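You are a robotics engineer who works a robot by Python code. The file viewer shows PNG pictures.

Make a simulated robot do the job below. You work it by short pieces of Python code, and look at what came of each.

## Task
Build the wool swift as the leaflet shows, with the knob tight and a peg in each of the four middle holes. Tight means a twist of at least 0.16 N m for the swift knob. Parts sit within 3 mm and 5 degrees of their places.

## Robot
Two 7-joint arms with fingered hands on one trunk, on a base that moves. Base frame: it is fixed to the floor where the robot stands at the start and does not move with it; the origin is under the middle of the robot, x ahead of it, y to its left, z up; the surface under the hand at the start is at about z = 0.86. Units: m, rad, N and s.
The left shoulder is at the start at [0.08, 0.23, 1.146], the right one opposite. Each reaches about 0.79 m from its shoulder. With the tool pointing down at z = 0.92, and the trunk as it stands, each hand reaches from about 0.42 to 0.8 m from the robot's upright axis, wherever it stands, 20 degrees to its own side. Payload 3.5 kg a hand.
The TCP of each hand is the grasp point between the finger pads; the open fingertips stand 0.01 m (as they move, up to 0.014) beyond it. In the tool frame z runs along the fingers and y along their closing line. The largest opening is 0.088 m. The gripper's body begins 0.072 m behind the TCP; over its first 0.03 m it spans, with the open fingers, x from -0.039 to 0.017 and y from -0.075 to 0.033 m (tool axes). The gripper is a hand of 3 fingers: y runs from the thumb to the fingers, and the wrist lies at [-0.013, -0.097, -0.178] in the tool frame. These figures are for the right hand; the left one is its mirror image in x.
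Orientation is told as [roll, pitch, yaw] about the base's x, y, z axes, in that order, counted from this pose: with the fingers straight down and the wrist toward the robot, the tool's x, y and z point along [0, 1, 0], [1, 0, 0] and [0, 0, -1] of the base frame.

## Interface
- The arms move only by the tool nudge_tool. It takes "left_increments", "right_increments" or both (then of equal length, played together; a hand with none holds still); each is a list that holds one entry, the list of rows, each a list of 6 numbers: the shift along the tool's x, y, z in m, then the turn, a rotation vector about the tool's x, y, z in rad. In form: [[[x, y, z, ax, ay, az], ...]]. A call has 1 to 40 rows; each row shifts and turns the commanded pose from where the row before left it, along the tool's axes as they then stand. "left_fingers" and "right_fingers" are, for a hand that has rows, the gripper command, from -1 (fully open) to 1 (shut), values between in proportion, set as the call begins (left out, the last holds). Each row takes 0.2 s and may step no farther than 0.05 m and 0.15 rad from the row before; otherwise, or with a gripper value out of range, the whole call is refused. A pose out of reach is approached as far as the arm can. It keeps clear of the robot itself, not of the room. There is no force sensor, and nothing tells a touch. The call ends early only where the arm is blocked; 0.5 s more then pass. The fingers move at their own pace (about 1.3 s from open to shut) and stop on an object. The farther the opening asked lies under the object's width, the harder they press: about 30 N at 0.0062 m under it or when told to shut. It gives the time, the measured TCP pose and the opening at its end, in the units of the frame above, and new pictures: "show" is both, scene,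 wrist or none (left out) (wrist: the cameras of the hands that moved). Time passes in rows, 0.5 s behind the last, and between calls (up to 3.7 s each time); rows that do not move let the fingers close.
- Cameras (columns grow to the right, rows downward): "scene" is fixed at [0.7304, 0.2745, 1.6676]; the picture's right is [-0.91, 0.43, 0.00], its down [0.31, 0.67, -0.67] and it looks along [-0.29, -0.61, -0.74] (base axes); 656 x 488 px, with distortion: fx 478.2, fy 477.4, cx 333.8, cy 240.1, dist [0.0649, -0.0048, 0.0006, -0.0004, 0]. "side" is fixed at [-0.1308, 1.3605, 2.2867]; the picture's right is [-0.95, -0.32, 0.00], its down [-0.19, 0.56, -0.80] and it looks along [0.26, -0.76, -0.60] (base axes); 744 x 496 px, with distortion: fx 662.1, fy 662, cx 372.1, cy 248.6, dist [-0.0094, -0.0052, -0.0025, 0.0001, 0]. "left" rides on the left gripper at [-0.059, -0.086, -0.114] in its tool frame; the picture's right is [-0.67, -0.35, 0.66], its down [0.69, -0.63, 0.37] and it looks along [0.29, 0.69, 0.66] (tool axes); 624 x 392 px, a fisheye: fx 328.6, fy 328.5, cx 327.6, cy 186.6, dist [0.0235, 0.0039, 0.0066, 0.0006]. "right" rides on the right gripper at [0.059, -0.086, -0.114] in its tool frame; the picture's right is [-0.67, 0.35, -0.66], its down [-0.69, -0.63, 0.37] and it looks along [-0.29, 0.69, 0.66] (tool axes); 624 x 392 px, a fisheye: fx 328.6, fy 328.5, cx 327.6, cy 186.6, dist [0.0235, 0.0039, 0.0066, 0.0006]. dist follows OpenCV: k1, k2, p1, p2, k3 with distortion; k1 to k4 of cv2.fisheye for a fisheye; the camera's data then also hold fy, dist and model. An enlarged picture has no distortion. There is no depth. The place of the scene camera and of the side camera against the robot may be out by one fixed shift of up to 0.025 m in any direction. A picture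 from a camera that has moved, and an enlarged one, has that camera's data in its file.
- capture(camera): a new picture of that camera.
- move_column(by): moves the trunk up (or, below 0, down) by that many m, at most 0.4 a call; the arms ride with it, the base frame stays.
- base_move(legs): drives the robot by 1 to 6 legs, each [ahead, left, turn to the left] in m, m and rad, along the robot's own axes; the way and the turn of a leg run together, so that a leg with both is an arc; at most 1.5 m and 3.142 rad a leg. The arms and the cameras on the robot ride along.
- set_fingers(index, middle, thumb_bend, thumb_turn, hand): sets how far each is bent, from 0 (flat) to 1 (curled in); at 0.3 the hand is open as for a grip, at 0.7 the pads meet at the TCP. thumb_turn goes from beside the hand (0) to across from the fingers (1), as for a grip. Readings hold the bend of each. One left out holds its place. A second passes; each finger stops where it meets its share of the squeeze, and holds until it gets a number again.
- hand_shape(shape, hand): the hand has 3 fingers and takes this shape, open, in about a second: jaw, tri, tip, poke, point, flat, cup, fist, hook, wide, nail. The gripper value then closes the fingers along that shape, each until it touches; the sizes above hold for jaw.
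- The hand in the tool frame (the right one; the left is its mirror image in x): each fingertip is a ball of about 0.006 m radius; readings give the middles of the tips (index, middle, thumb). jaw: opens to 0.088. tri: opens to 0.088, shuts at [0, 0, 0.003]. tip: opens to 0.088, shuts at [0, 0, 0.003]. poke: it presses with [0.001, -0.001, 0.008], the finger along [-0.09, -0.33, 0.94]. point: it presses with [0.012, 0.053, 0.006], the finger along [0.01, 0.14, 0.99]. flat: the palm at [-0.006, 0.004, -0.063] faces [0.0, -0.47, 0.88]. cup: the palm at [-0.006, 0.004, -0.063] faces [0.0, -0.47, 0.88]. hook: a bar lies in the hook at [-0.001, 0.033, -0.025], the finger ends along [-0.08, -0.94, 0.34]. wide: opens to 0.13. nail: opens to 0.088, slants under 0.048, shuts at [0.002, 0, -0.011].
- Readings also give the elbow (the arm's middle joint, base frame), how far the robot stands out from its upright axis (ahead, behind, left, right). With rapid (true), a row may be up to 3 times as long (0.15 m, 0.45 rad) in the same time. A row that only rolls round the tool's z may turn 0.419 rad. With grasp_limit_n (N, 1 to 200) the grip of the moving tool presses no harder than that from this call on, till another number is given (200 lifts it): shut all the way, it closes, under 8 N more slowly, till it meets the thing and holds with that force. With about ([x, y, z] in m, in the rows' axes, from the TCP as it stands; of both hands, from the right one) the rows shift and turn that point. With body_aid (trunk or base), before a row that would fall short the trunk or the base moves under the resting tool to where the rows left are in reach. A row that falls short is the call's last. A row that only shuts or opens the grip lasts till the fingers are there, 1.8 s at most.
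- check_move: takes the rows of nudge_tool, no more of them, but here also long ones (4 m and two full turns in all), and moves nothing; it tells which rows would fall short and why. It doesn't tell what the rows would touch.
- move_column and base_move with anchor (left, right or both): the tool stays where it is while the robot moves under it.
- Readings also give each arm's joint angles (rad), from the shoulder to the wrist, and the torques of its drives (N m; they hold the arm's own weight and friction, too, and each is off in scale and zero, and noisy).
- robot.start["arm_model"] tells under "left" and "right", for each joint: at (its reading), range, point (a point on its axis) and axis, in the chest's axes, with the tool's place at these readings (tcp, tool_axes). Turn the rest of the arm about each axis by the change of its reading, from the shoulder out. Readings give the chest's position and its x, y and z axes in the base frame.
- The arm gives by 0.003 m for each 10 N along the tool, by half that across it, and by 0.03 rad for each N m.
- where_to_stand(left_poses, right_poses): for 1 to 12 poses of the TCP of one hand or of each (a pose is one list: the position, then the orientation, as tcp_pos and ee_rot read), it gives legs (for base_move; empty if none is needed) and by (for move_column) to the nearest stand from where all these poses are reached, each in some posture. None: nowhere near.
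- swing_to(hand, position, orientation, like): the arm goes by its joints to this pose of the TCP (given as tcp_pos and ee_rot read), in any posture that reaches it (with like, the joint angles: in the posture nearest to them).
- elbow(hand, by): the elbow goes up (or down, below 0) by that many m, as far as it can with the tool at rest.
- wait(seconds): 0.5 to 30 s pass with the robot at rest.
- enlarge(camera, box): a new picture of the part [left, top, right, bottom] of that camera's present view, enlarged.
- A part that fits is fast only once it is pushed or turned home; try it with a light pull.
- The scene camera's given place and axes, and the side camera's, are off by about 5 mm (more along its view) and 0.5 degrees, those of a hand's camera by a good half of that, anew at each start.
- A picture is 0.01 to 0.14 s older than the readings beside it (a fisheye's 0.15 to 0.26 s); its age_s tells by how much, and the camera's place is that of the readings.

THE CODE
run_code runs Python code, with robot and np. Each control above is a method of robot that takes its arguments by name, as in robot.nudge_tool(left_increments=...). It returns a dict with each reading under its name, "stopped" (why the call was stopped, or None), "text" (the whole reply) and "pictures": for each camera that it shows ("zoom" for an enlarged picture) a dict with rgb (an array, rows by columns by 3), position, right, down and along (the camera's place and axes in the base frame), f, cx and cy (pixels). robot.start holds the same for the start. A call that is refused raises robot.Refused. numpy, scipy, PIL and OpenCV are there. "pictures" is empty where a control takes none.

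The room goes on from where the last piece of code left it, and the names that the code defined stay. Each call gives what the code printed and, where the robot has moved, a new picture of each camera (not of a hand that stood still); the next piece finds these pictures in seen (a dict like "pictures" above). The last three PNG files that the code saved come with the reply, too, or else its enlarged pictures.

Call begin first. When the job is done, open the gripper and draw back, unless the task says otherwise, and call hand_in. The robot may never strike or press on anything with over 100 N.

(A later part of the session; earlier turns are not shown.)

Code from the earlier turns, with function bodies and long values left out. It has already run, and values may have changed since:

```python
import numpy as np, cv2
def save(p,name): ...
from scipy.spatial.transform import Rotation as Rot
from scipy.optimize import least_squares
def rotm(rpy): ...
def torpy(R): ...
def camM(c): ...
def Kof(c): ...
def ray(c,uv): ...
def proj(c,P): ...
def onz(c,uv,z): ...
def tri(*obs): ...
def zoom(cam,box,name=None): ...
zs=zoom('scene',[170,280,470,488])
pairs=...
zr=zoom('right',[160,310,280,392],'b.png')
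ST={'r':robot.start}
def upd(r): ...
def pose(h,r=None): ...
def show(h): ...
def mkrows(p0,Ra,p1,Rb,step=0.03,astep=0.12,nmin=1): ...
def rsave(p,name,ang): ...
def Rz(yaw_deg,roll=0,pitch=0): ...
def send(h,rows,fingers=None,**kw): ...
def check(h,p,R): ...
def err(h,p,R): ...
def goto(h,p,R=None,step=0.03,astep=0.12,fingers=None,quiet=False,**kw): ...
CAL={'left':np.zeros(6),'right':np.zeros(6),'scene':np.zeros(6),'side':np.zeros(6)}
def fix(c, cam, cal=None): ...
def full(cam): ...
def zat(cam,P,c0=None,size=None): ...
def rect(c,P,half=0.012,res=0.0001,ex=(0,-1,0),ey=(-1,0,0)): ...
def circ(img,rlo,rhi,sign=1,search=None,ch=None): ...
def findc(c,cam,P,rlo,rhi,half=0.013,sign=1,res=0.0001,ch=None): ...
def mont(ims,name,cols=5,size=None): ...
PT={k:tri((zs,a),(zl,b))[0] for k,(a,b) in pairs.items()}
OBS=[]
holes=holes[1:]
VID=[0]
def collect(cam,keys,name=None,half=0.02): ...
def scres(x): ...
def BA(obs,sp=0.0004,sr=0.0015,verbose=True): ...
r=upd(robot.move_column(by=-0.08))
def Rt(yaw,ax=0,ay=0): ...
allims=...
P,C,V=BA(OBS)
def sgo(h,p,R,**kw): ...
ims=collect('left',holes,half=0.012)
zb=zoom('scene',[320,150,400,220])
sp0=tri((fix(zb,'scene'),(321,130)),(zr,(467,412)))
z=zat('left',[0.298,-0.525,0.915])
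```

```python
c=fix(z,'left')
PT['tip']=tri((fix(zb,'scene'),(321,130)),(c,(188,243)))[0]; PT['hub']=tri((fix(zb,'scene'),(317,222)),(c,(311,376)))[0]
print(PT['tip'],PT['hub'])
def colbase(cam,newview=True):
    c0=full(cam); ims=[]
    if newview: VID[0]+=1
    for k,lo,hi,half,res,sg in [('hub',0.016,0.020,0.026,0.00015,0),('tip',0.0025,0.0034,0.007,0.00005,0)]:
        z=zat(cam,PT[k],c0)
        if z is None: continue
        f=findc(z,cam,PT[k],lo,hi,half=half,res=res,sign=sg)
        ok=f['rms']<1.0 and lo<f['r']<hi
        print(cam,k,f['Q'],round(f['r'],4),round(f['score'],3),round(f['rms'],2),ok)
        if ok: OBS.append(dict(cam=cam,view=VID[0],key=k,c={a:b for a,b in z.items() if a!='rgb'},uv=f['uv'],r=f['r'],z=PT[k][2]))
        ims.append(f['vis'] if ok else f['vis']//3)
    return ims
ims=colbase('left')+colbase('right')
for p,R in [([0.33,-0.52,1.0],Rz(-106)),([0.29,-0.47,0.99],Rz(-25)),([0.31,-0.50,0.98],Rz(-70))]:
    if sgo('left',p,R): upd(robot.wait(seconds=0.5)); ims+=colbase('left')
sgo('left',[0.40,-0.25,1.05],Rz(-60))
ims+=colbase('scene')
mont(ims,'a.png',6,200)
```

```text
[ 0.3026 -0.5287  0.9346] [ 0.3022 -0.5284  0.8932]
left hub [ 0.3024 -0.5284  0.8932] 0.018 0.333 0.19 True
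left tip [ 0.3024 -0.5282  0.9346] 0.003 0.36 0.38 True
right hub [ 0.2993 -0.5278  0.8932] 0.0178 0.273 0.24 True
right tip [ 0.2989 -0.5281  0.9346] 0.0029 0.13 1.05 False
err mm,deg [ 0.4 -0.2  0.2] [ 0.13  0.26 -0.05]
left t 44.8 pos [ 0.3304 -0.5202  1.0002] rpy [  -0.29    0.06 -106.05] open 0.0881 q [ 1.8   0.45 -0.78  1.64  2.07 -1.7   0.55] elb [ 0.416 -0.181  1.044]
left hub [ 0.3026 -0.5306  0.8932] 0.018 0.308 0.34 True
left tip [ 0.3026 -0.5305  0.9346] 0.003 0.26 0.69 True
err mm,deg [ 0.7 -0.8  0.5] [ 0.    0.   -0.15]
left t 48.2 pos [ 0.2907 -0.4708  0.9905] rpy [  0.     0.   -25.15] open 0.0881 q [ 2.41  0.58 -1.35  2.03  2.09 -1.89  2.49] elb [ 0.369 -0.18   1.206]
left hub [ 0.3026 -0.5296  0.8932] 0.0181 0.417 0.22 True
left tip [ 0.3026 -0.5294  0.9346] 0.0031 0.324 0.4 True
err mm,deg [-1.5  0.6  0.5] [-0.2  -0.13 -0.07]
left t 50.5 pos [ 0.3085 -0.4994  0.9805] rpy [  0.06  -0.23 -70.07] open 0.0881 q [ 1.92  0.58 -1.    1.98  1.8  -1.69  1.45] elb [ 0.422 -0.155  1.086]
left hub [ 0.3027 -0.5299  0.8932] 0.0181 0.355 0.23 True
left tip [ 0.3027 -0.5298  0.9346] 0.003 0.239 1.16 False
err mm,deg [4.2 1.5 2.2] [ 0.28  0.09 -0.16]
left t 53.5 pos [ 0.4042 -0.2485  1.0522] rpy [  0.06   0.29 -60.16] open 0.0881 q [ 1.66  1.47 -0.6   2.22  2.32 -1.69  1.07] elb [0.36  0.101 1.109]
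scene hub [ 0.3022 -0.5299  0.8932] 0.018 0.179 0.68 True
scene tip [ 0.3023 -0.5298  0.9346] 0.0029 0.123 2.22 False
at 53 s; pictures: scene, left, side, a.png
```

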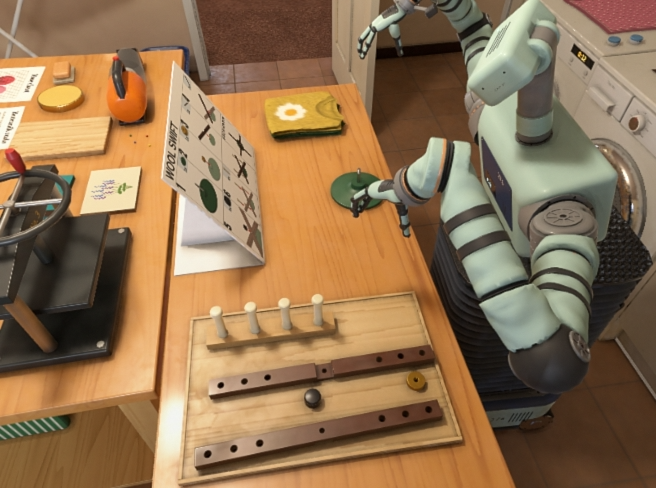

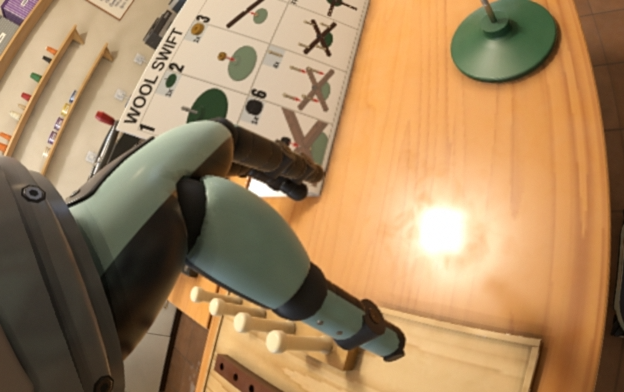

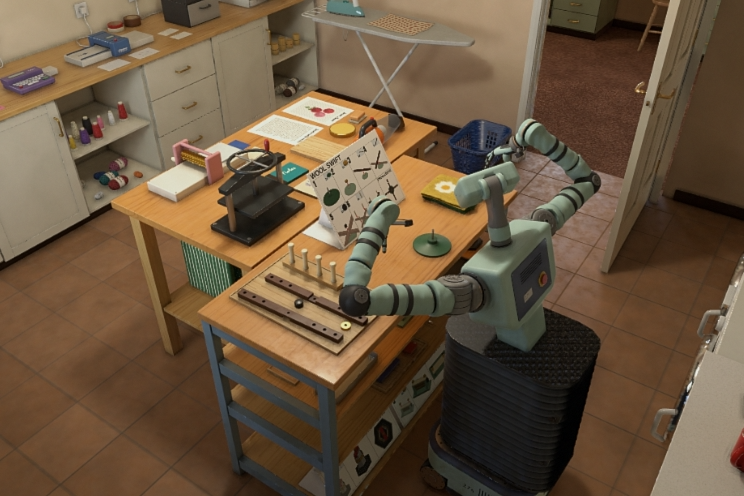

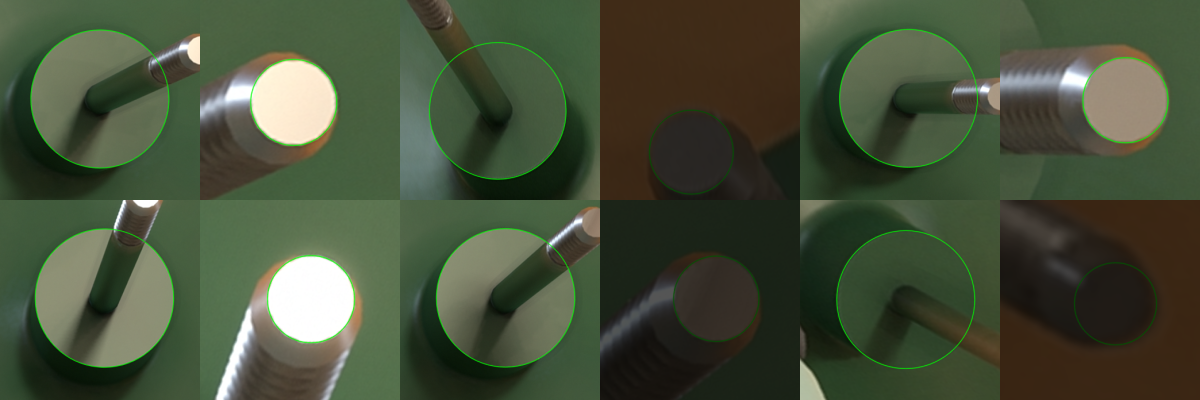

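```python
ims=[]
for p,R in [([0.20,-0.62,1.03],Rz(-10)),([0.27,-0.60,1.01],Rz(20)),([0.32,-0.58,1.0],Rz(70)),([0.28,-0.62,1.0],Rt(50,20,0)),([0.26,-0.62,1.0],Rt(30,0,-20)),([0.20,-0.70,0.99],Rt(45,20,0))]:
    if sgo('right',p,R): upd(robot.wait(seconds=0.5)); ims+=colbase('right')
mont(ims,'a.png',6,200)
P,C,V=BA(OBS,sp=0.0005)
```

```text
err mm,deg [-2.   2.7 -3.7] [0.09 0.16 0.26]
right t 55.2 pos [ 0.198  -0.6173  1.0263] rpy [ 0.06  0.17 -9.74] open 0.0874 q [-0.6   1.84  1.65  2.46  2.31 -1.69  1.5 ] elb [-0.108 -0.799  1.129]
right hub [ 0.3004 -0.5295  0.8932] 0.0179 0.334 0.25 True
right tip [ 0.3001 -0.5294  0.9346] 0.003 0.367 0.55 True
err mm,deg [-1.2 -0.2  1.5] [-0.25 -0.15 -0.29]
right t 58.1 pos [ 0.2688 -0.6002  1.0115] rpy [-0.29 -0.06 19.71] open 0.0874 q [-0.68  2.    1.47  2.24  2.24 -1.24  0.71] elb [-0.058 -0.801  1.149]
right hub [ 0.2994 -0.5294  0.8932] 0.0179 0.343 0.19 True
right tip [ 0.2991 -0.5294  0.9346] 0.003 0.362 0.5 True
err mm,deg [ 1.2 -1.  -1.4] [0.07 0.03 0.24]
right t 60.5 pos [ 0.3212 -0.581   0.9986] rpy [ 0.06 -0.06 70.24] open 0.0874 q [-0.9   2.31  1.5   1.79  2.85 -1.36 -0.47] elb [ 0.029 -0.78   1.153]
right hub [ 0.3009 -0.5299  0.8932] 0.0178 0.275 0.3 True
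right tip [ 0.3007 -0.5302  0.9346] 0.003 0.191 0.7 True
err mm,deg [-1.6  0.9  1.6] [ 0.12 -0.31 -0.04]
right t 62.4 pos [ 0.2784 -0.6191  1.0016] rpy [-0.17 19.71 49.9 ] open 0.0874 q [-0.66  2.26  1.36  1.92  2.67 -1.59  0.13] elb [ 0.011 -0.777  1.173]
right hub [ 0.2994 -0.5296  0.8932] 0.0179 0.308 0.2 True
right tip [ 0.2991 -0.5296  0.9346] 0.003 0.278 0.63 True
err mm,deg [-0.3 -0.3  0.7] [-0.06  0.23 -0.03]
right t 64.3 pos [ 0.2597 -0.6203  1.0007] rpy [-19.94   0.23  29.97] open 0.0874 q [-0.53  1.95  1.36  2.39  2.04 -1.28  0.57] elb [-0.073 -0.8    1.137]
right hub [ 0.2978 -0.5293  0.8932] 0.0177 0.287 0.15 True
right tip [ 0.3014 -0.5321  0.9346] 0.0027 0.046 3.19 False
err mm,deg [ 0.  -0.3  2.3] [ 0.23  0.15 -0.01]
right t 66.3 pos [ 0.2    -0.7003  0.9923] rpy [ 0.29 19.94 45.09] open 0.088 q [-0.61  1.9   1.3   2.04  2.69 -1.77  0.13] elb [-0.084 -0.804  1.131]
right hub [ 0.2989 -0.5303  0.8932] 0.0178 0.279 0.22 True
right tip [ 0.2986 -0.5306  0.9346] 0.003 0.101 1.5 False
rms mm 0.08096833290178301
left [ 0.57  0.65  3.86 -2.46  3.82 -3.31] [0.48 0.38 0.57 1.12 1.18 1.05]
right [ 1.85 -0.27  0.   -1.15  0.83  3.59] [0.95 1.17 1.18 4.25 3.03 2.68]
scene [-14.68   0.38   1.89   6.3    0.75  -6.01] [1.74 1.96 1.58 2.01 1.72 1.47]
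 view 1 [-0.07 -0.45 -0.19  0.99 -1.76 -1.21]
 view 2 [ 0.34  0.38  0.04 -0.88  1.38  0.2 ]
 view 3 [-0.54 -0.14  0.43  2.   -0.52  0.21]
 view 4 [-0.13 -0.2   0.47  0.13  0.06 -0.24]
 view 5 [-0.04 -0.25  0.29  0.17 -0.76 -0.57]
 view 6 [-1.01  0.4  -0.24 -0.19 -0.52  0.82]
 view 8 [-0.05 -0.39  0.73  0.35  1.01  0.19]
 view 9 [ 0.49 -0.36 -0.15  0.51  0.64 -1.2 ]
 view 10 [ 0.82  0.46 -0.17 -0.91  0.49  0.18]
 view 11 [-0.1  -0.23 -0.12  0.08 -1.24 -0.88]
 view 12 [-0.01  0.28  0.07 -0.17  0.37  0.22]
 view 13 [-0.35  1.66 -1.06 -5.53  0.01  3.91]
 view 14 [-0.12 -0.74  0.04  1.28 -0.38 -0.48]
 view 15 [ 0.15  0.1   0.22 -0.54  0.93 -0.05]
 view 16 [ 0.47  0.05 -0.16 -0.11  0.97 -0.13]
 view 17 [ 0.08  0.16  0.01 -0.26  0.01  0.14]
 view 18 [ 0.16  0.03 -0.05 -0.08  0.35 -0.02]
 view 20 [-0.64 -0.28 -0.33  0.83 -2.    0.08]
 view 21 [ 0.1  -0.35  0.01  0.66  0.22  0.21]
 view 22 [-0.47  0.15 -0.17 -0.42 -1.03 -0.17]
 view 23 [ 0.23  0.25  0.05 -0.42  0.23  0.16]
 view 24 [ 0.65  0.3   0.29 -0.78  1.58  0.04]
 view 25 [-0.02 -0.19 -0.08  0.62 -0.04 -0.05]
Actr [ 0.583  -0.1097  0.8768] [0.35 0.38 0.82]
Af1 [ 0.7567 -0.1561  0.8857] [0.65 0.55 0.88]
Af2 [ 0.7181 -0.1458  0.8857] [0.56 0.51 0.85]
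Af3 [ 0.6795 -0.1355  0.8858] [0.47 0.46 0.83]
An1 [ 0.4092 -0.0634  0.8861] [0.46 0.37 0.85]
An2 [ 0.4479 -0.0737  0.886 ] [0.4  0.38 0.85]
An3 [ 0.4865 -0.084   0.886 ] [0.35 0.34 0.79]
Bctr [ 0.6303 -0.0125  0.8858] [0.42 0.38 0.77]
Bf1 [ 0.8049 -0.0552  0.8856] [0.79 0.48 0.87]
Bf2 [ 0.7661 -0.0457  0.8857] [0.69 0.45 0.85]
Bf3 [ 0.7273 -0.0362  0.8857] [0.6  0.42 0.82]
Bn1 [0.4557 0.0301 0.8859] [0.4  0.43 0.78]
Bn2 [0.4945 0.0206 0.8859] [0.36 0.41 0.75]
Bn3 [0.5333 0.0112 0.8859] [0.35 0.39 0.75]
hub [ 0.302  -0.5294  0.8933] [0.42 0.44 1.02]
tip [ 0.302  -0.5294  0.9344] [0.42 0.46 0.91]
at 67 s; pictures: scene, right, side, a.png
```

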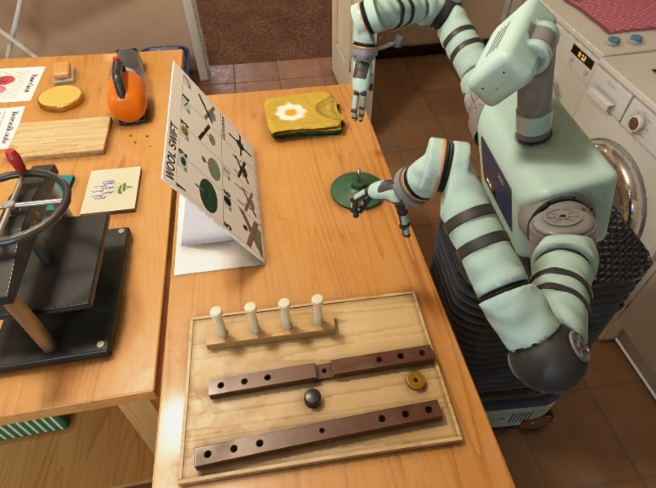

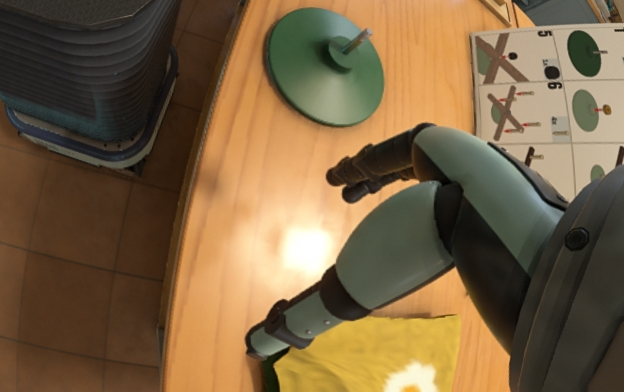

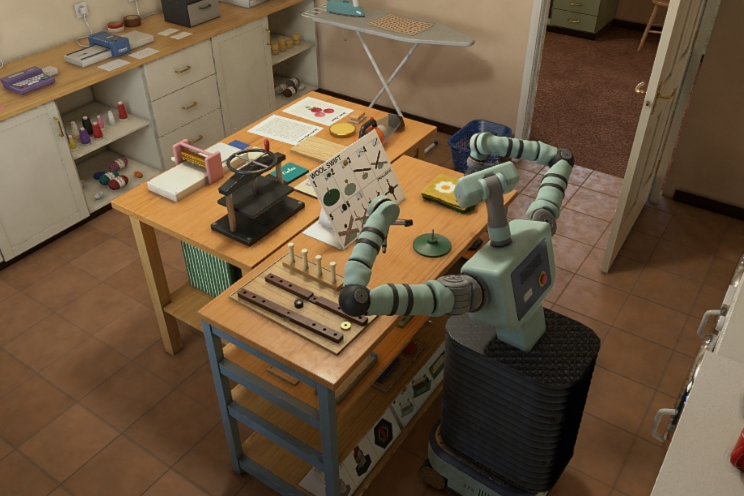

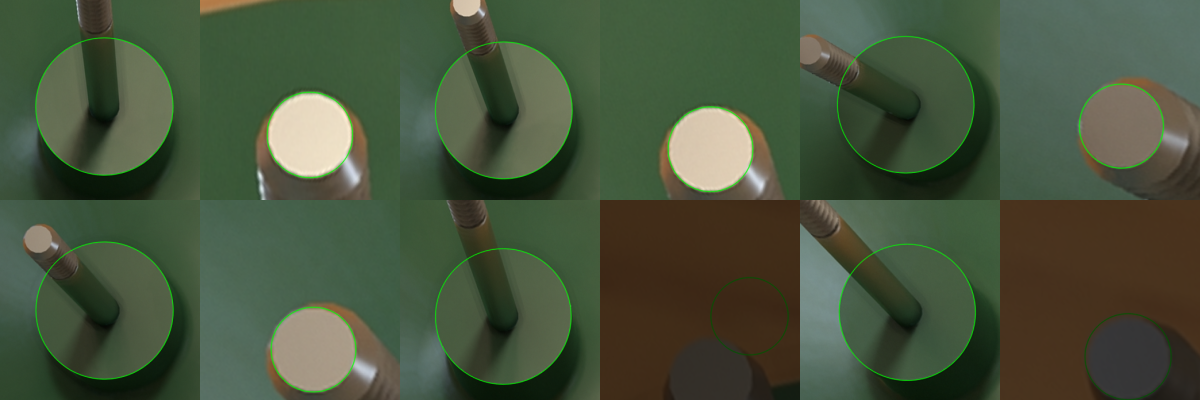

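```python
OBS=[o for o in OBS if o['view']!=13]
P,C,V=BA(OBS,sp=0.0005,verbose=False)
for k in P: PT[k]=P[k].copy()
for c in C: CAL[c]=C[c].copy()
def settle(s=0.5): return upd(robot.wait(seconds=s))
def fine(h,p,R,n=3,tol=0.0006,atol=0.25,**kw):
    p=np.array(p,float); goto(h,p,R,quiet=True,**kw)
    for i in range(n):
        e,a=err(h,p,R)
        if np.linalg.norm(e)<tol*1000 and np.linalg.norm(a)<atol: break
        goto(h,p,R,quiet=True)
    print('err mm,deg',*[x.round(2) for x in err(h,p,R)]); show(h)
sgo('left',[0.45,-0.03,1.02],Rz(-25))
sgo('left',[0.445,-0.026,0.94],Rz(-25)); settle()
W=np.array([0.4435,-0.026,0.877])
z1=zat('left',W); z2=zat('scene',W,size=50); z3=zat('side',W,size=50)
save(z1,'a.png'); save(z2,'b.png')
ims=[]
for cam,z in (('left',z1),('scene',z2)):
    f=findc(z,cam,W,0.014,0.018,half=0.025,res=0.00012,sign=0,ch=[0.5,0.5,-0.9]); print(cam,f['Q'],f['r'],f['rms']); ims.append(f['vis'])
mont(ims,'c.png')
```

```text
err mm,deg [-1.3  0.7 -3.2] [-0.13 -0.    0.19]
left t 69.4 pos [ 0.4487 -0.0293  1.0168] rpy [ -0.11  -0.06 -24.81] open 0.0881 q [ 1.36  2.41 -0.86  2.26  2.33 -1.06  0.57] elb [0.123 0.178 1.188]
err mm,deg [ 1.  -1.3  1. ] [-0.13 -0.    0.08]
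left t 70.4 pos [ 0.446  -0.0273  0.941 ] rpy [ -0.11  -0.06 -24.92] open 0.0881 q [ 1.33  2.41 -1.08  2.39  2.01 -0.78  0.59] elb [0.126 0.177 1.185]
left [ 0.4442 -0.0255  0.877 ] 0.01589115189208727 1.1307488421188465
scene [ 0.4434 -0.0261  0.877 ] 0.015953601793263245 1.1999940084541454
at 71 s; pictures: scene, left, side, a.png, b.png, c.png
```

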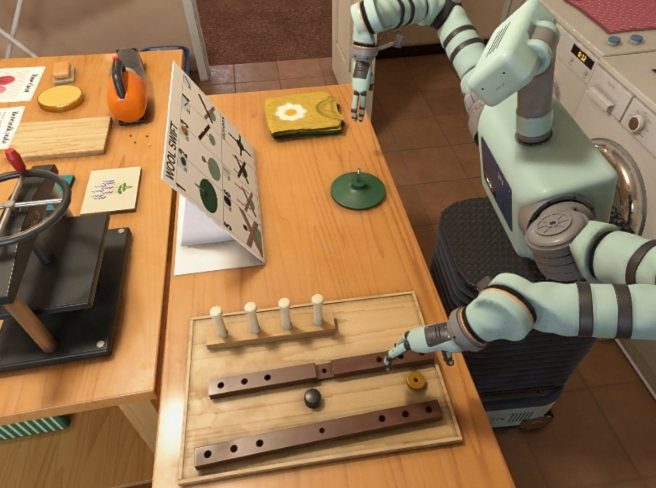

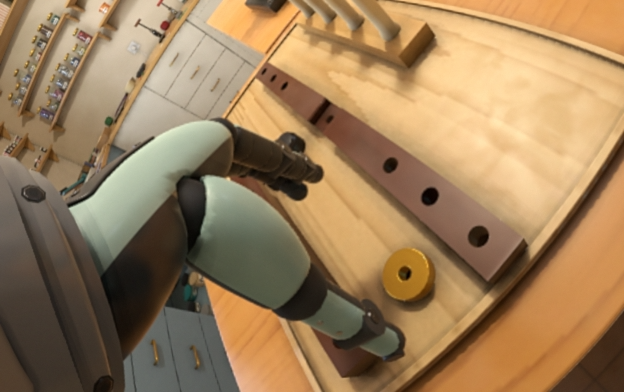

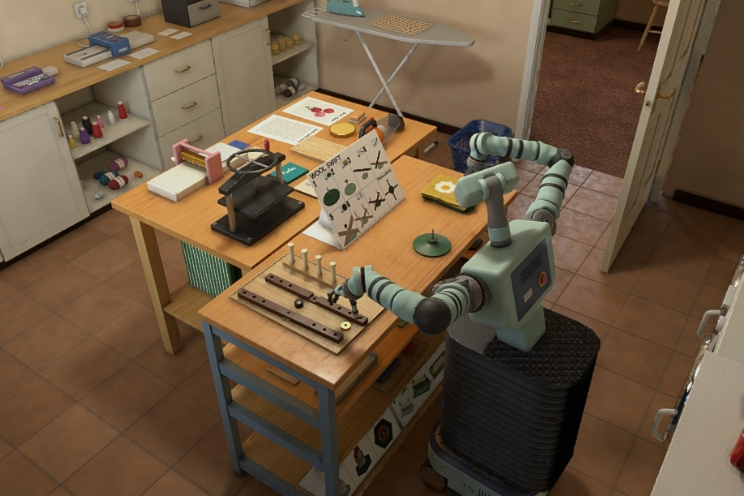

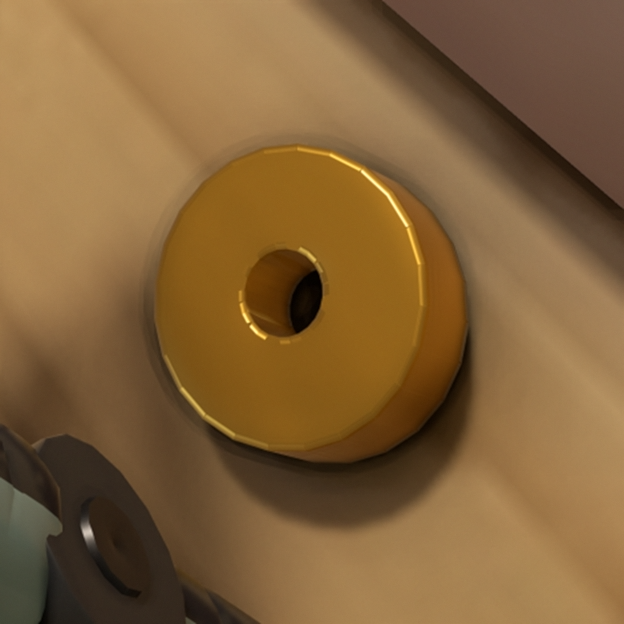

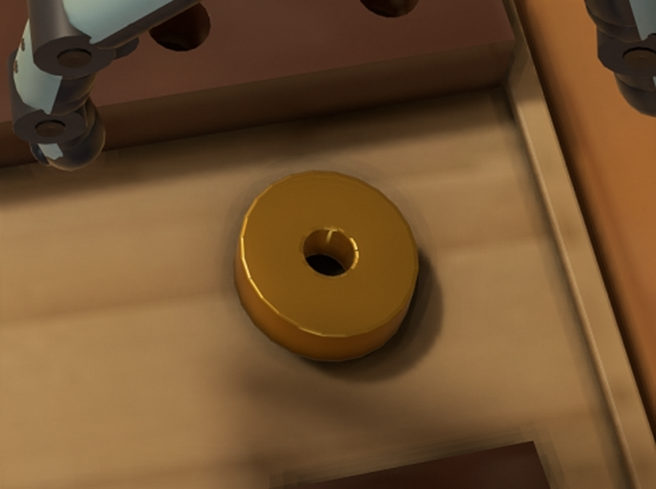

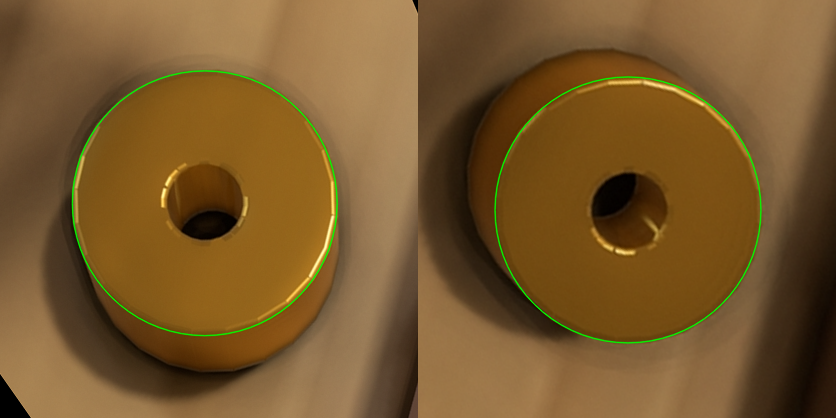

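```python
def grip(h,w=None,f=None,**kw):
    f=(1-w/0.044) if f is None else f
    r=send(h,[[0,0,0,0,0,0]],float(np.clip(f,-1,1)),**kw); print('open',r[h+'_opening'],'bend',r[h+'_bend'],'tips',r[h+'_fingertips']); return r
for w in (0.06,0.046,0.032,0.028,0.016):
    grip('left',w)
settle()
z=zoom('left',[240,130,440,330],'a.png')
grip('left',0.048)
```

```text
open 0.0564 bend [0.44, 0.43, 0.45, 0.99] tips [[-0.0045, 0.0337, 0.0038], [0.0092, 0.0351, 0.002], [0.0004, -0.0323, 0.0031]]
open 0.0457 bend [0.49, 0.49, 0.51, 1.0] tips [[-0.0047, 0.0286, 0.0041], [0.0103, 0.0286, 0.0029], [-0.0008, -0.0295, 0.0023]]
open 0.0283 bend [0.57, 0.56, 0.57, 1.0] tips [[-0.0051, 0.0201, 0.0031], [0.0087, 0.0203, 0.0036], [-0.0001, -0.0206, 0.0021]]
open 0.0282 bend [0.56, 0.57, 0.57, 1.0] tips [[-0.0053, 0.0197, 0.004], [0.0092, 0.0199, 0.0037], [-0.0006, -0.0213, 0.0028]]
open 0.0159 bend [0.68, 0.65, 0.64, 1.0] tips [[-0.0047, 0.0095, 0.0018], [0.0088, 0.0116, 0.0029], [-0.0004, -0.0094, 0.0009]]
open 0.0466 bend [0.48, 0.48, 0.5, 1.0] tips [[-0.0053, 0.0292, 0.0035], [0.0084, 0.0296, 0.0031], [-0.0001, -0.0307, 0.0019]]
at 77 s; pictures: scene, left, side, a.png
```

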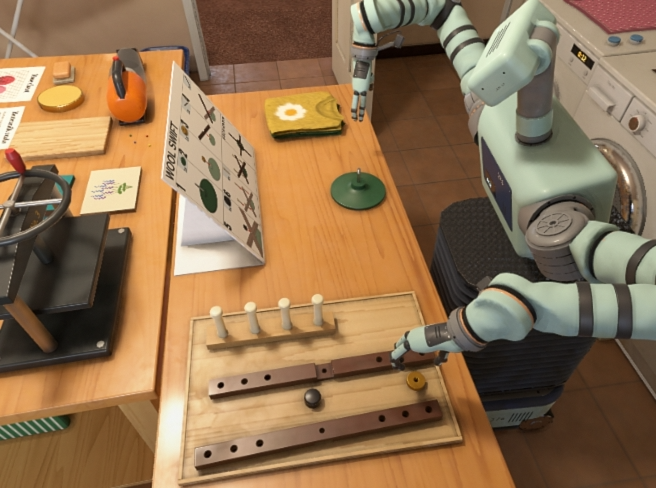

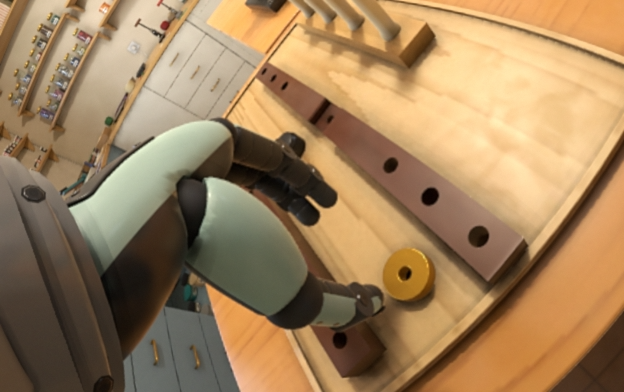

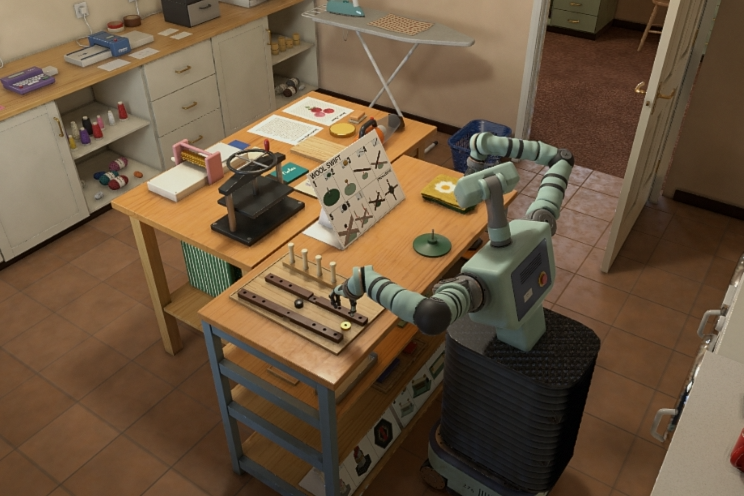

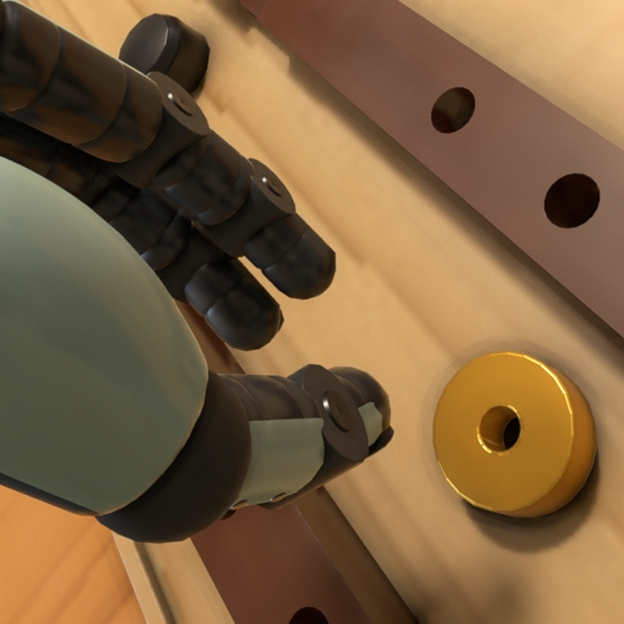

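```python
W=np.array([0.4437,-0.0258,0.8777])
Rw=Rz(-20)
g=W-Rw[:,0]*0.001
fine('left',[g[0],g[1],0.898],Rw,step=0.015); settle()
z1=zat('left',W); f=findc(z1,'left',W,0.014,0.018,half=0.025,res=0.00012,sign=0,ch=[0.5,0.5,-0.9]); print(f['Q'],f['r'],f['rms'])
fine('left',[g[0],g[1],0.8792],Rw,step=0.006); settle()
z1=zat('left',W); f=findc(z1,'left',W,0.014,0.018,half=0.025,res=0.00012,sign=0,ch=[0.5,0.5,-0.9]); print(f['Q'],f['r'],f['rms'])
zoom('left',[240,150,440,350],'a.png'); save(zat('scene',W,size=60),'b.png'); save(zat('side',W,size=50),'c.png')
```

```text
err mm,deg [ 0.24  1.74 -0.1 ] [ 0.01 -0.13 -0.11]
left t 80.3 pos [ 0.4436 -0.025   0.8979] rpy [  0.06  -0.11 -20.11] open 0.0466 q [ 1.21  2.38 -1.13  2.46  1.65 -0.65  0.87] elb [0.145 0.178 1.19 ]
[ 0.4443 -0.0262  0.8777] 0.01581139011262312 1.3388188475078648
err mm,deg [-0.16  0.24 -1.  ] [ 0.31  0.01 -0.34]
left t 83.5 pos [ 0.4432 -0.0265  0.8782] rpy [  0.29   0.11 -20.34] open 0.0472 q [ 1.21  2.34 -1.2   2.47  1.5  -0.63  0.96] elb [0.153 0.18  1.183]
[ 0.4422 -0.0253  0.8777] 0.0156975647003358 1.3960700828741786
at 84 s; pictures: scene, left, side, a.png, b.png, c.png
```

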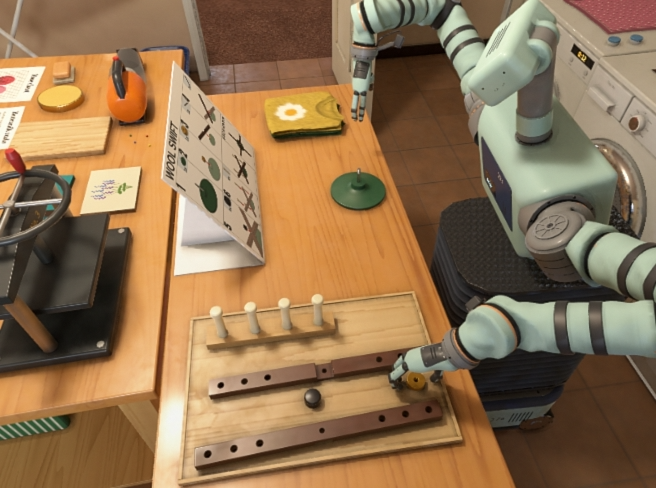

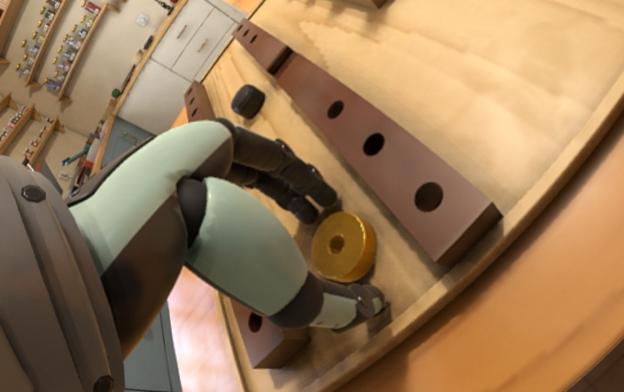

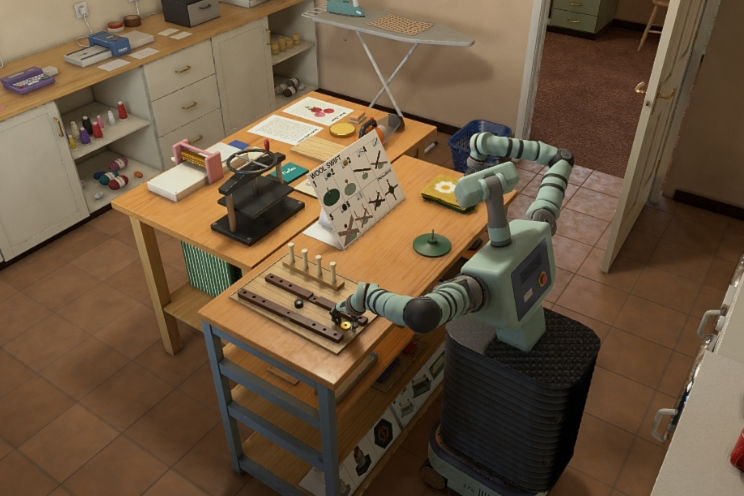

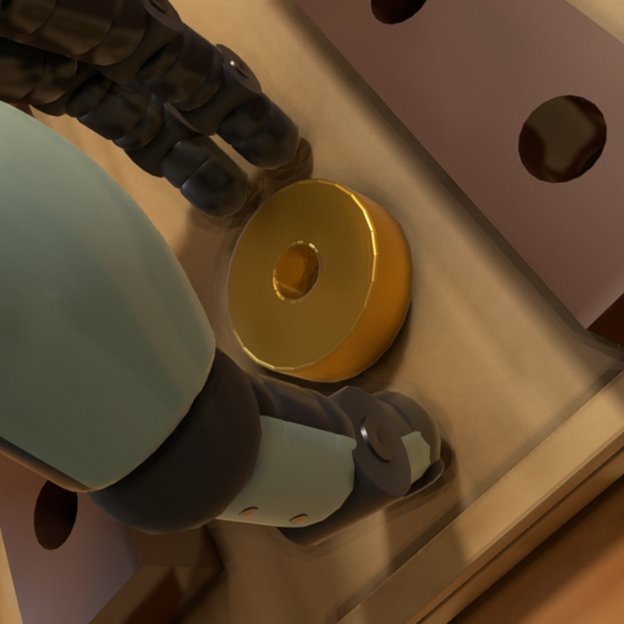

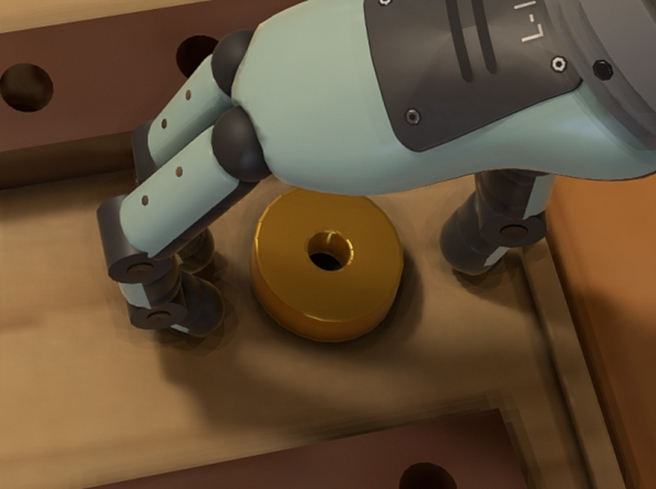

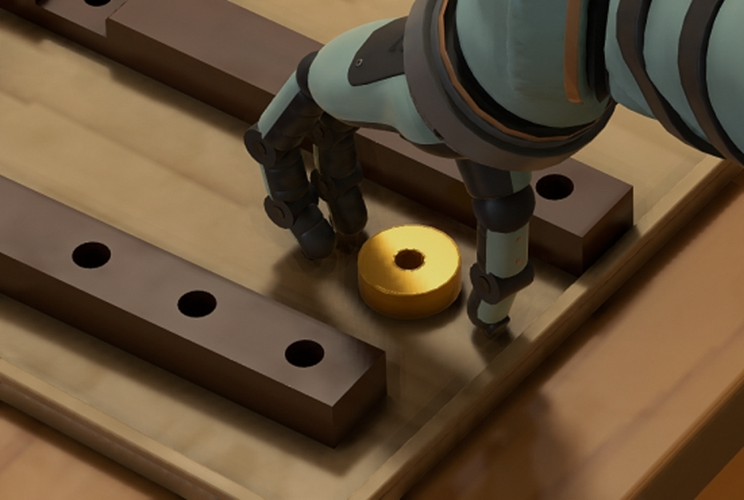

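```python
grip('left',f=1,grasp_limit_n=15); settle(); show('left')
zoom('left',[270,180,410,320],'a.png')
p,R=pose('left'); goto('left',p+[0,0,0.04],R,step=0.008); settle()
print(ST['r']['left_fingertips'])
zoom('left',[270,180,410,320],'b.png'); save(zat('side',W+[0,0,0.04],size=50),'c.png')
```

```text
open 0.0269 bend [0.6, 0.61, 0.56, 1.0] tips [[-0.0047, 0.017, 0.003], [0.0091, 0.017, 0.003], [-0.001, -0.0197, 0.0019]]
left t 86.2 pos [ 0.4432 -0.0262  0.8782] rpy [  0.34   0.06 -20.17] open 0.0236 q [ 1.21  2.34 -1.2   2.47  1.5  -0.63  0.96] elb [0.153 0.18  1.183]
err mm,deg [ 0.1 -0.3  0.6] [-0.14  0.11 -0.11]
left t 87.7 pos [ 0.4433 -0.0265  0.9188] rpy [  0.17   0.11 -20.28] open 0.0221 q [ 1.24  2.4  -1.09  2.44  1.79 -0.72  0.8 ] elb [0.137 0.179 1.191]
[[-0.0051, 0.0176, 0.0024], [0.0101, 0.0168, 0.0032], [0.0003, -0.0198, 0.0022]]
at 88 s; pictures: scene, left, side, a.png, b.png, c.png
```

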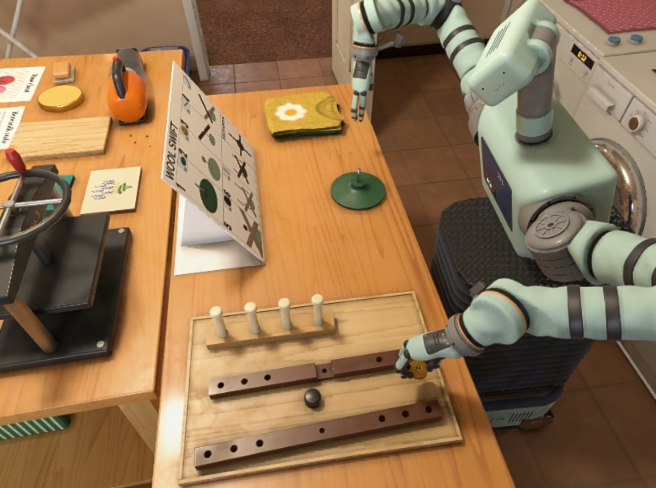

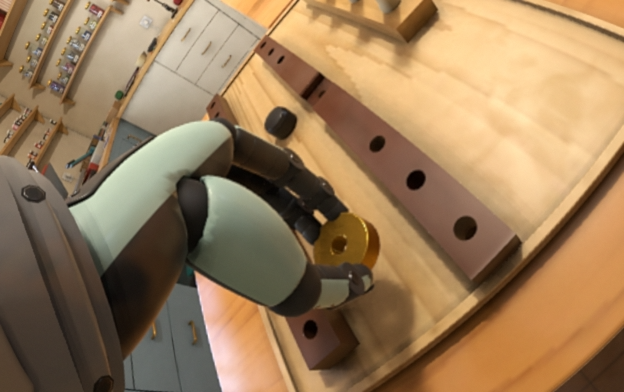

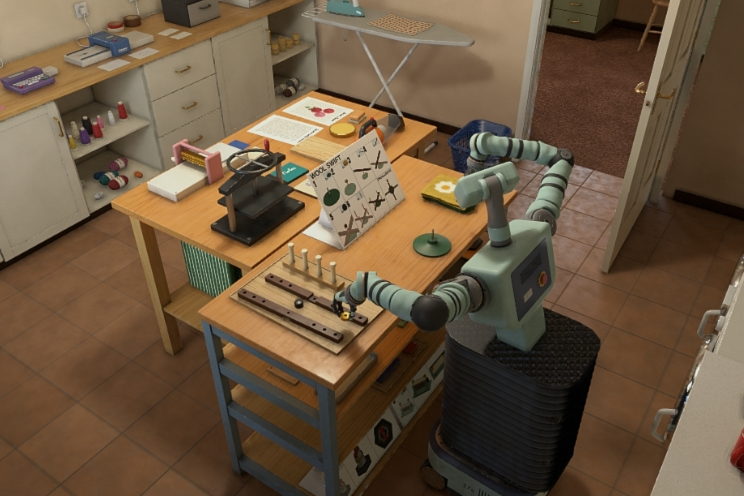

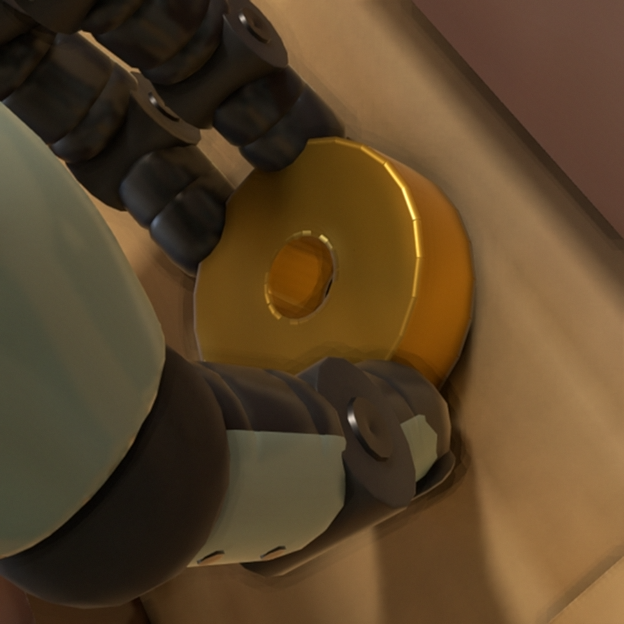

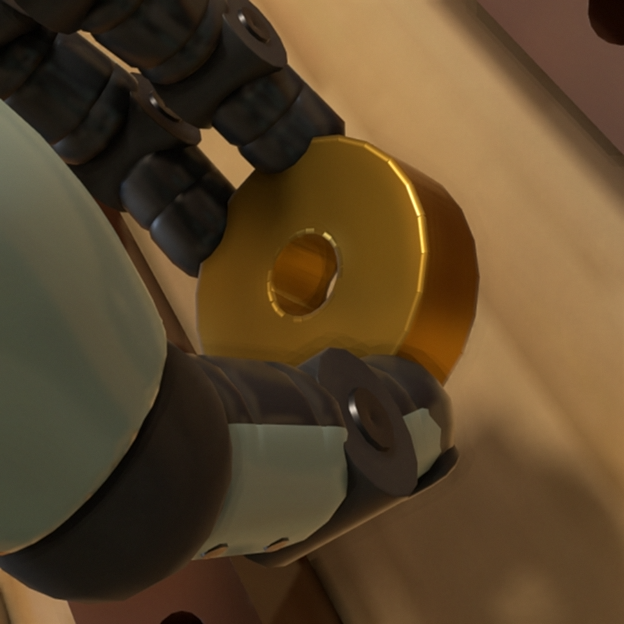

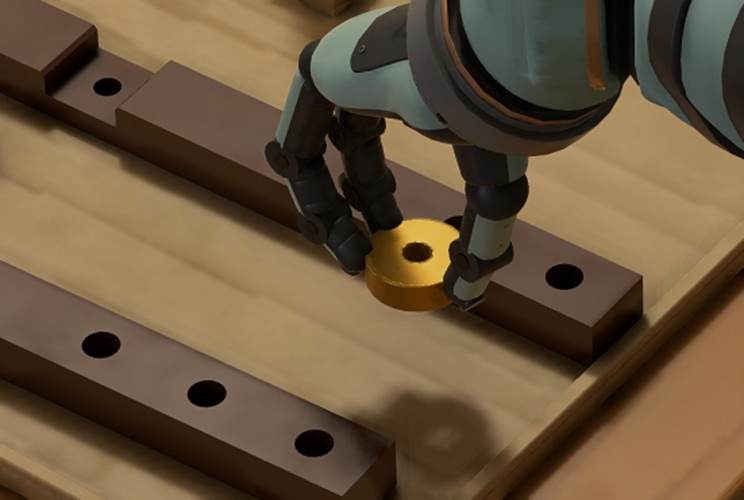

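```python
SP=PT['tip'].copy()
sgo('left',[0.43,-0.06,1.01],Rz(-30),step=0.025)
sgo('left',[0.34,-0.40,1.01],Rz(-55),step=0.03)
sgo('left',[SP[0],SP[1],1.0],Rz(-55),step=0.025)
fine('left',[SP[0],SP[1],0.962],Rz(-55),step=0.012); settle()
p,R=pose('left')
zl_=zat('left',p+[0,0,-0.03],size=150); zr_=zat('right',SP,size=100); zs_=zat('scene',SP,size=60)
save(zl_,'a.png'); save(zr_,'b.png'); save(zs_,'c.png')
```

```text
err mm,deg [1.2 1.8 0.3] [ 0.03 -0.28 -0.08]
left t 89.6 pos [ 0.4312 -0.0582  1.0103] rpy [  0.17  -0.23 -30.08] open 0.0227 q [ 1.4   2.4  -0.84  2.34  2.32 -1.04  0.58] elb [0.127 0.183 1.181]
err mm,deg [-4.5 -1.7 -0.9] [ 0.1  -0.14  0.17]
left t 92.5 pos [ 0.3355 -0.4017  1.0091] rpy [  0.17   0.   -54.83] open 0.0221 q [ 1.89  0.84 -0.86  2.21  2.01 -1.95  1.79] elb [ 0.43  -0.08   1.101]
err mm,deg [0.53 1.58 2.5 ] [-0.09  0.43 -0.35]
left t 94.7 pos [ 0.3026 -0.5279  1.0025] rpy [ -0.4    0.17 -55.35] open 0.023 q [ 2.    0.43 -0.98  1.84  1.84 -1.94  1.8 ] elb [ 0.402 -0.205  1.099]
err mm,deg [ 0.23 -0.22  0.  ] [-0.13 -0.02  0.28]
left t 97.2 pos [ 0.3023 -0.5297  0.962 ] rpy [ -0.06  -0.11 -54.72] open 0.0227 q [ 1.93  0.41 -1.04  1.89  1.73 -1.91  1.83] elb [ 0.406 -0.206  1.076]
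at 98 s; pictures: scene, left, side, a.png, b.png, c.png
```

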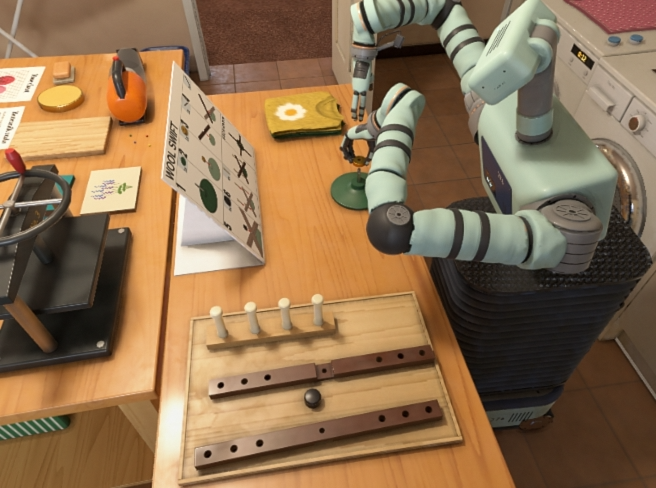

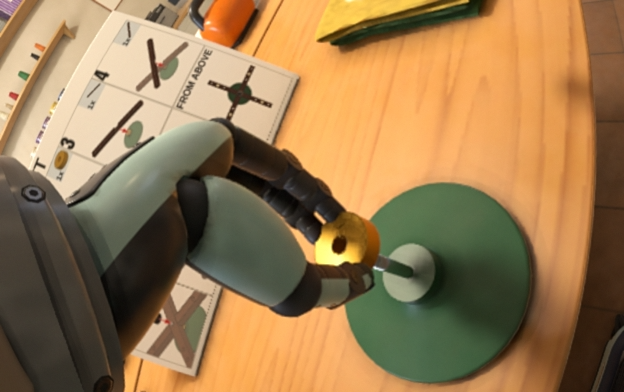

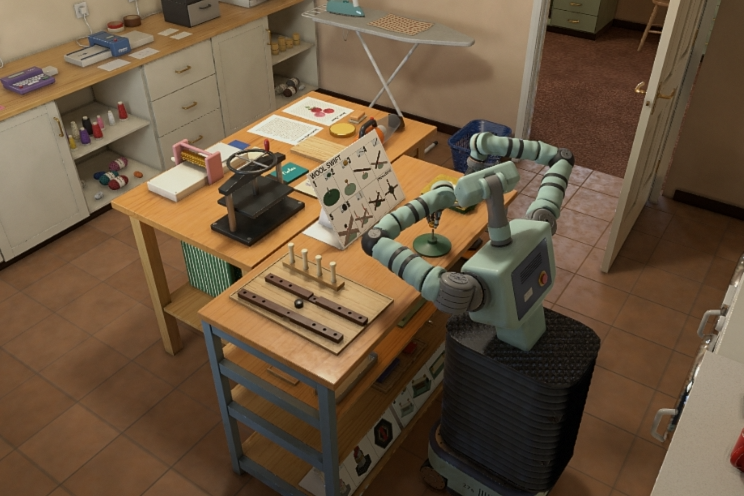

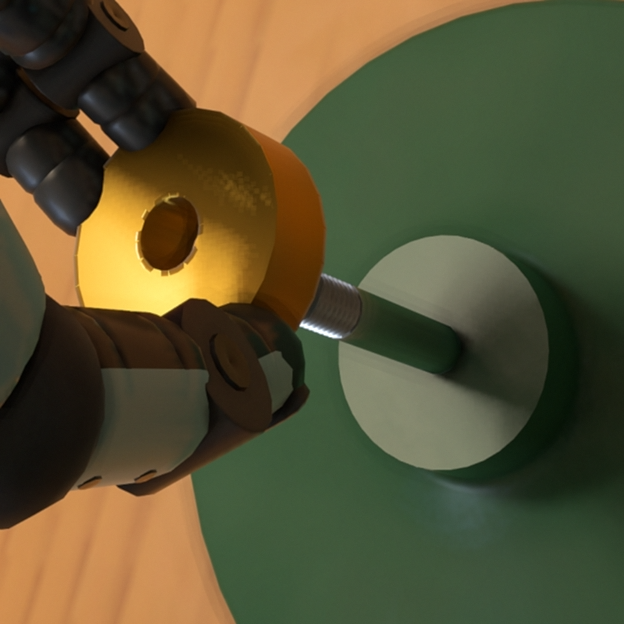

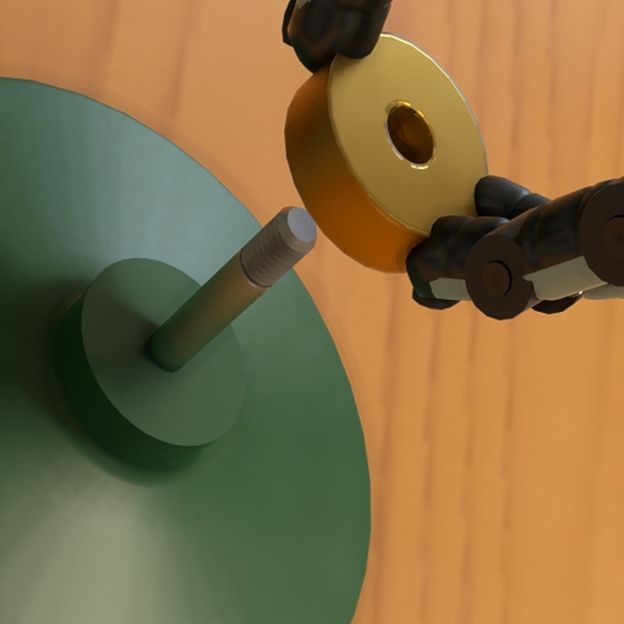

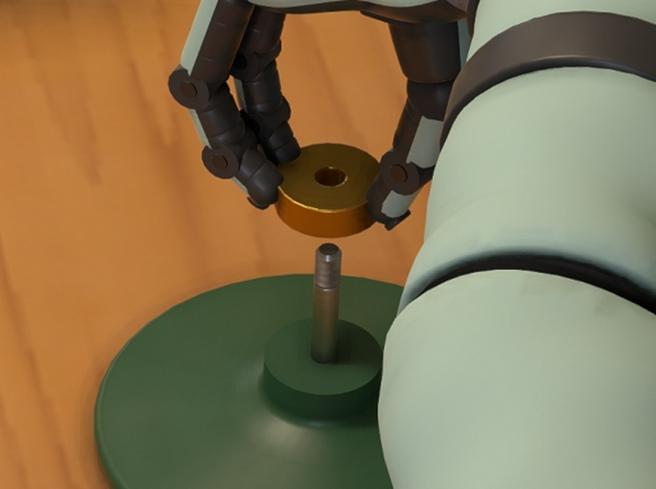

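```python
def anchor(z,cam,key='hub',rlo=0.0172,rhi=0.0188,half=0.024,P=None):
    P=PT[key] if P is None else P
    f=findc(z,cam,P,rlo,rhi,half=half,res=0.00015,sign=0)
    c=fix(z,cam); c['position']=c['position']+(P-f['Q'])
    print(' anchor',cam,((P-f['Q'])*1000).round(2),round(f['r'],4),round(f['rms'],2)); return c,f
def findf(c,P,rlo,rhi,half=0.013,sign=1,res=0.0001,ch=None):
    im=rect(c,P,half,res); x,y,r,sc_,rms=circ(im,rlo/res,rhi/res,sign,ch=ch)
    Q=np.array(P,float)+np.array([-(y*res-half),-(x*res-half),0]); vis=im.copy()
    cv2.circle(vis,(int(x*16),int(y*16)),int(r*16),(0,255,0),1,cv2.LINE_AA,4)
    return dict(Q=Q,uv=proj(c,Q)[0],r=r*res,score=sc_,rms=rms,vis=vis)
def basis(n):
    n=n/np.linalg.norm(n); a=np.cross(n,[1,0,0.]); a/=np.linalg.norm(a); return a,np.cross(n,a),n
def cpts(Cn,n,r,N=60):
    a,b,_=basis(np.array(n,float)); th=np.linspace(0,2*np.pi,N,endpoint=False); return Cn+r*(np.outer(np.cos(th),a)+np.outer(np.sin(th),b))
def draw(c,curves,col=(0,255,0),dots=True):
    im=np.asarray(c['rgb']).astype(np.uint8).copy()
    for cu in curves:
        for u in proj(c,cu):
            if abs(u).max()<5000: cv2.circle(im,(int(u[0]*16),int(u[1]*16)),14,col,-1,cv2.LINE_AA,4)
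    return im
def washer_meas(P0,cams=('left','right','scene')):
    obs=[];ims=[];cs={}
    for cam in cams:
        z=zat(cam,(P0+PT['hub'])/2,size={'left':140,'right':110,'scene':70}[cam]); c,f=anchor(z,cam); ims.append(f['vis']); cs[cam]=c
        f=findf(c,P0,0.0040,0.0052,half=0.009,res=0.00006,sign=1); print(cam,((f['Q']-SP)*1000).round(2),round(f['r'],4),round(f['rms'],2)); ims.append(f['vis']); obs.append((c,f['uv']))
    Q,e=tri(*obs); print('hole rel tip mm',((Q-SP)*1000).round(2),e); mont(ims,'a.png',6,180)
    return Q,cs
Q,cs=washer_meas(p+[0,0,-0.001])
mont([draw(c,[cpts(Q,[0,0,1],0.0155),cpts(Q-[0,0,0.0095],[0,0,1],0.016),cpts(SP,[0,0,1],0.003,12)]) for c in cs.values()],'b.png',3)
print('in tool',R.T@(Q-p))
```

```text
anchor left [ 0.1  -0.49  0.  ] 0.018 0.24
left [-0.56 -1.05 26.75] 0.0044 0.99
 anchor right [0.11 0.4  0.  ] 0.0178 0.19
right [-0.94 -2.36 26.75] 0.0044 0.86
 anchor scene [0.11 0.04 0.  ] 0.018 1.44
scene [ 0.86 -0.47 26.75] 0.0044 1.21
hole rel tip mm [ 0.22 -1.42 25.78] [0.0001, 0.0001, 0.0001]
in tool [-0.0007  0.001   0.002 ]
at 98 s; pictures: a.png, b.png
```

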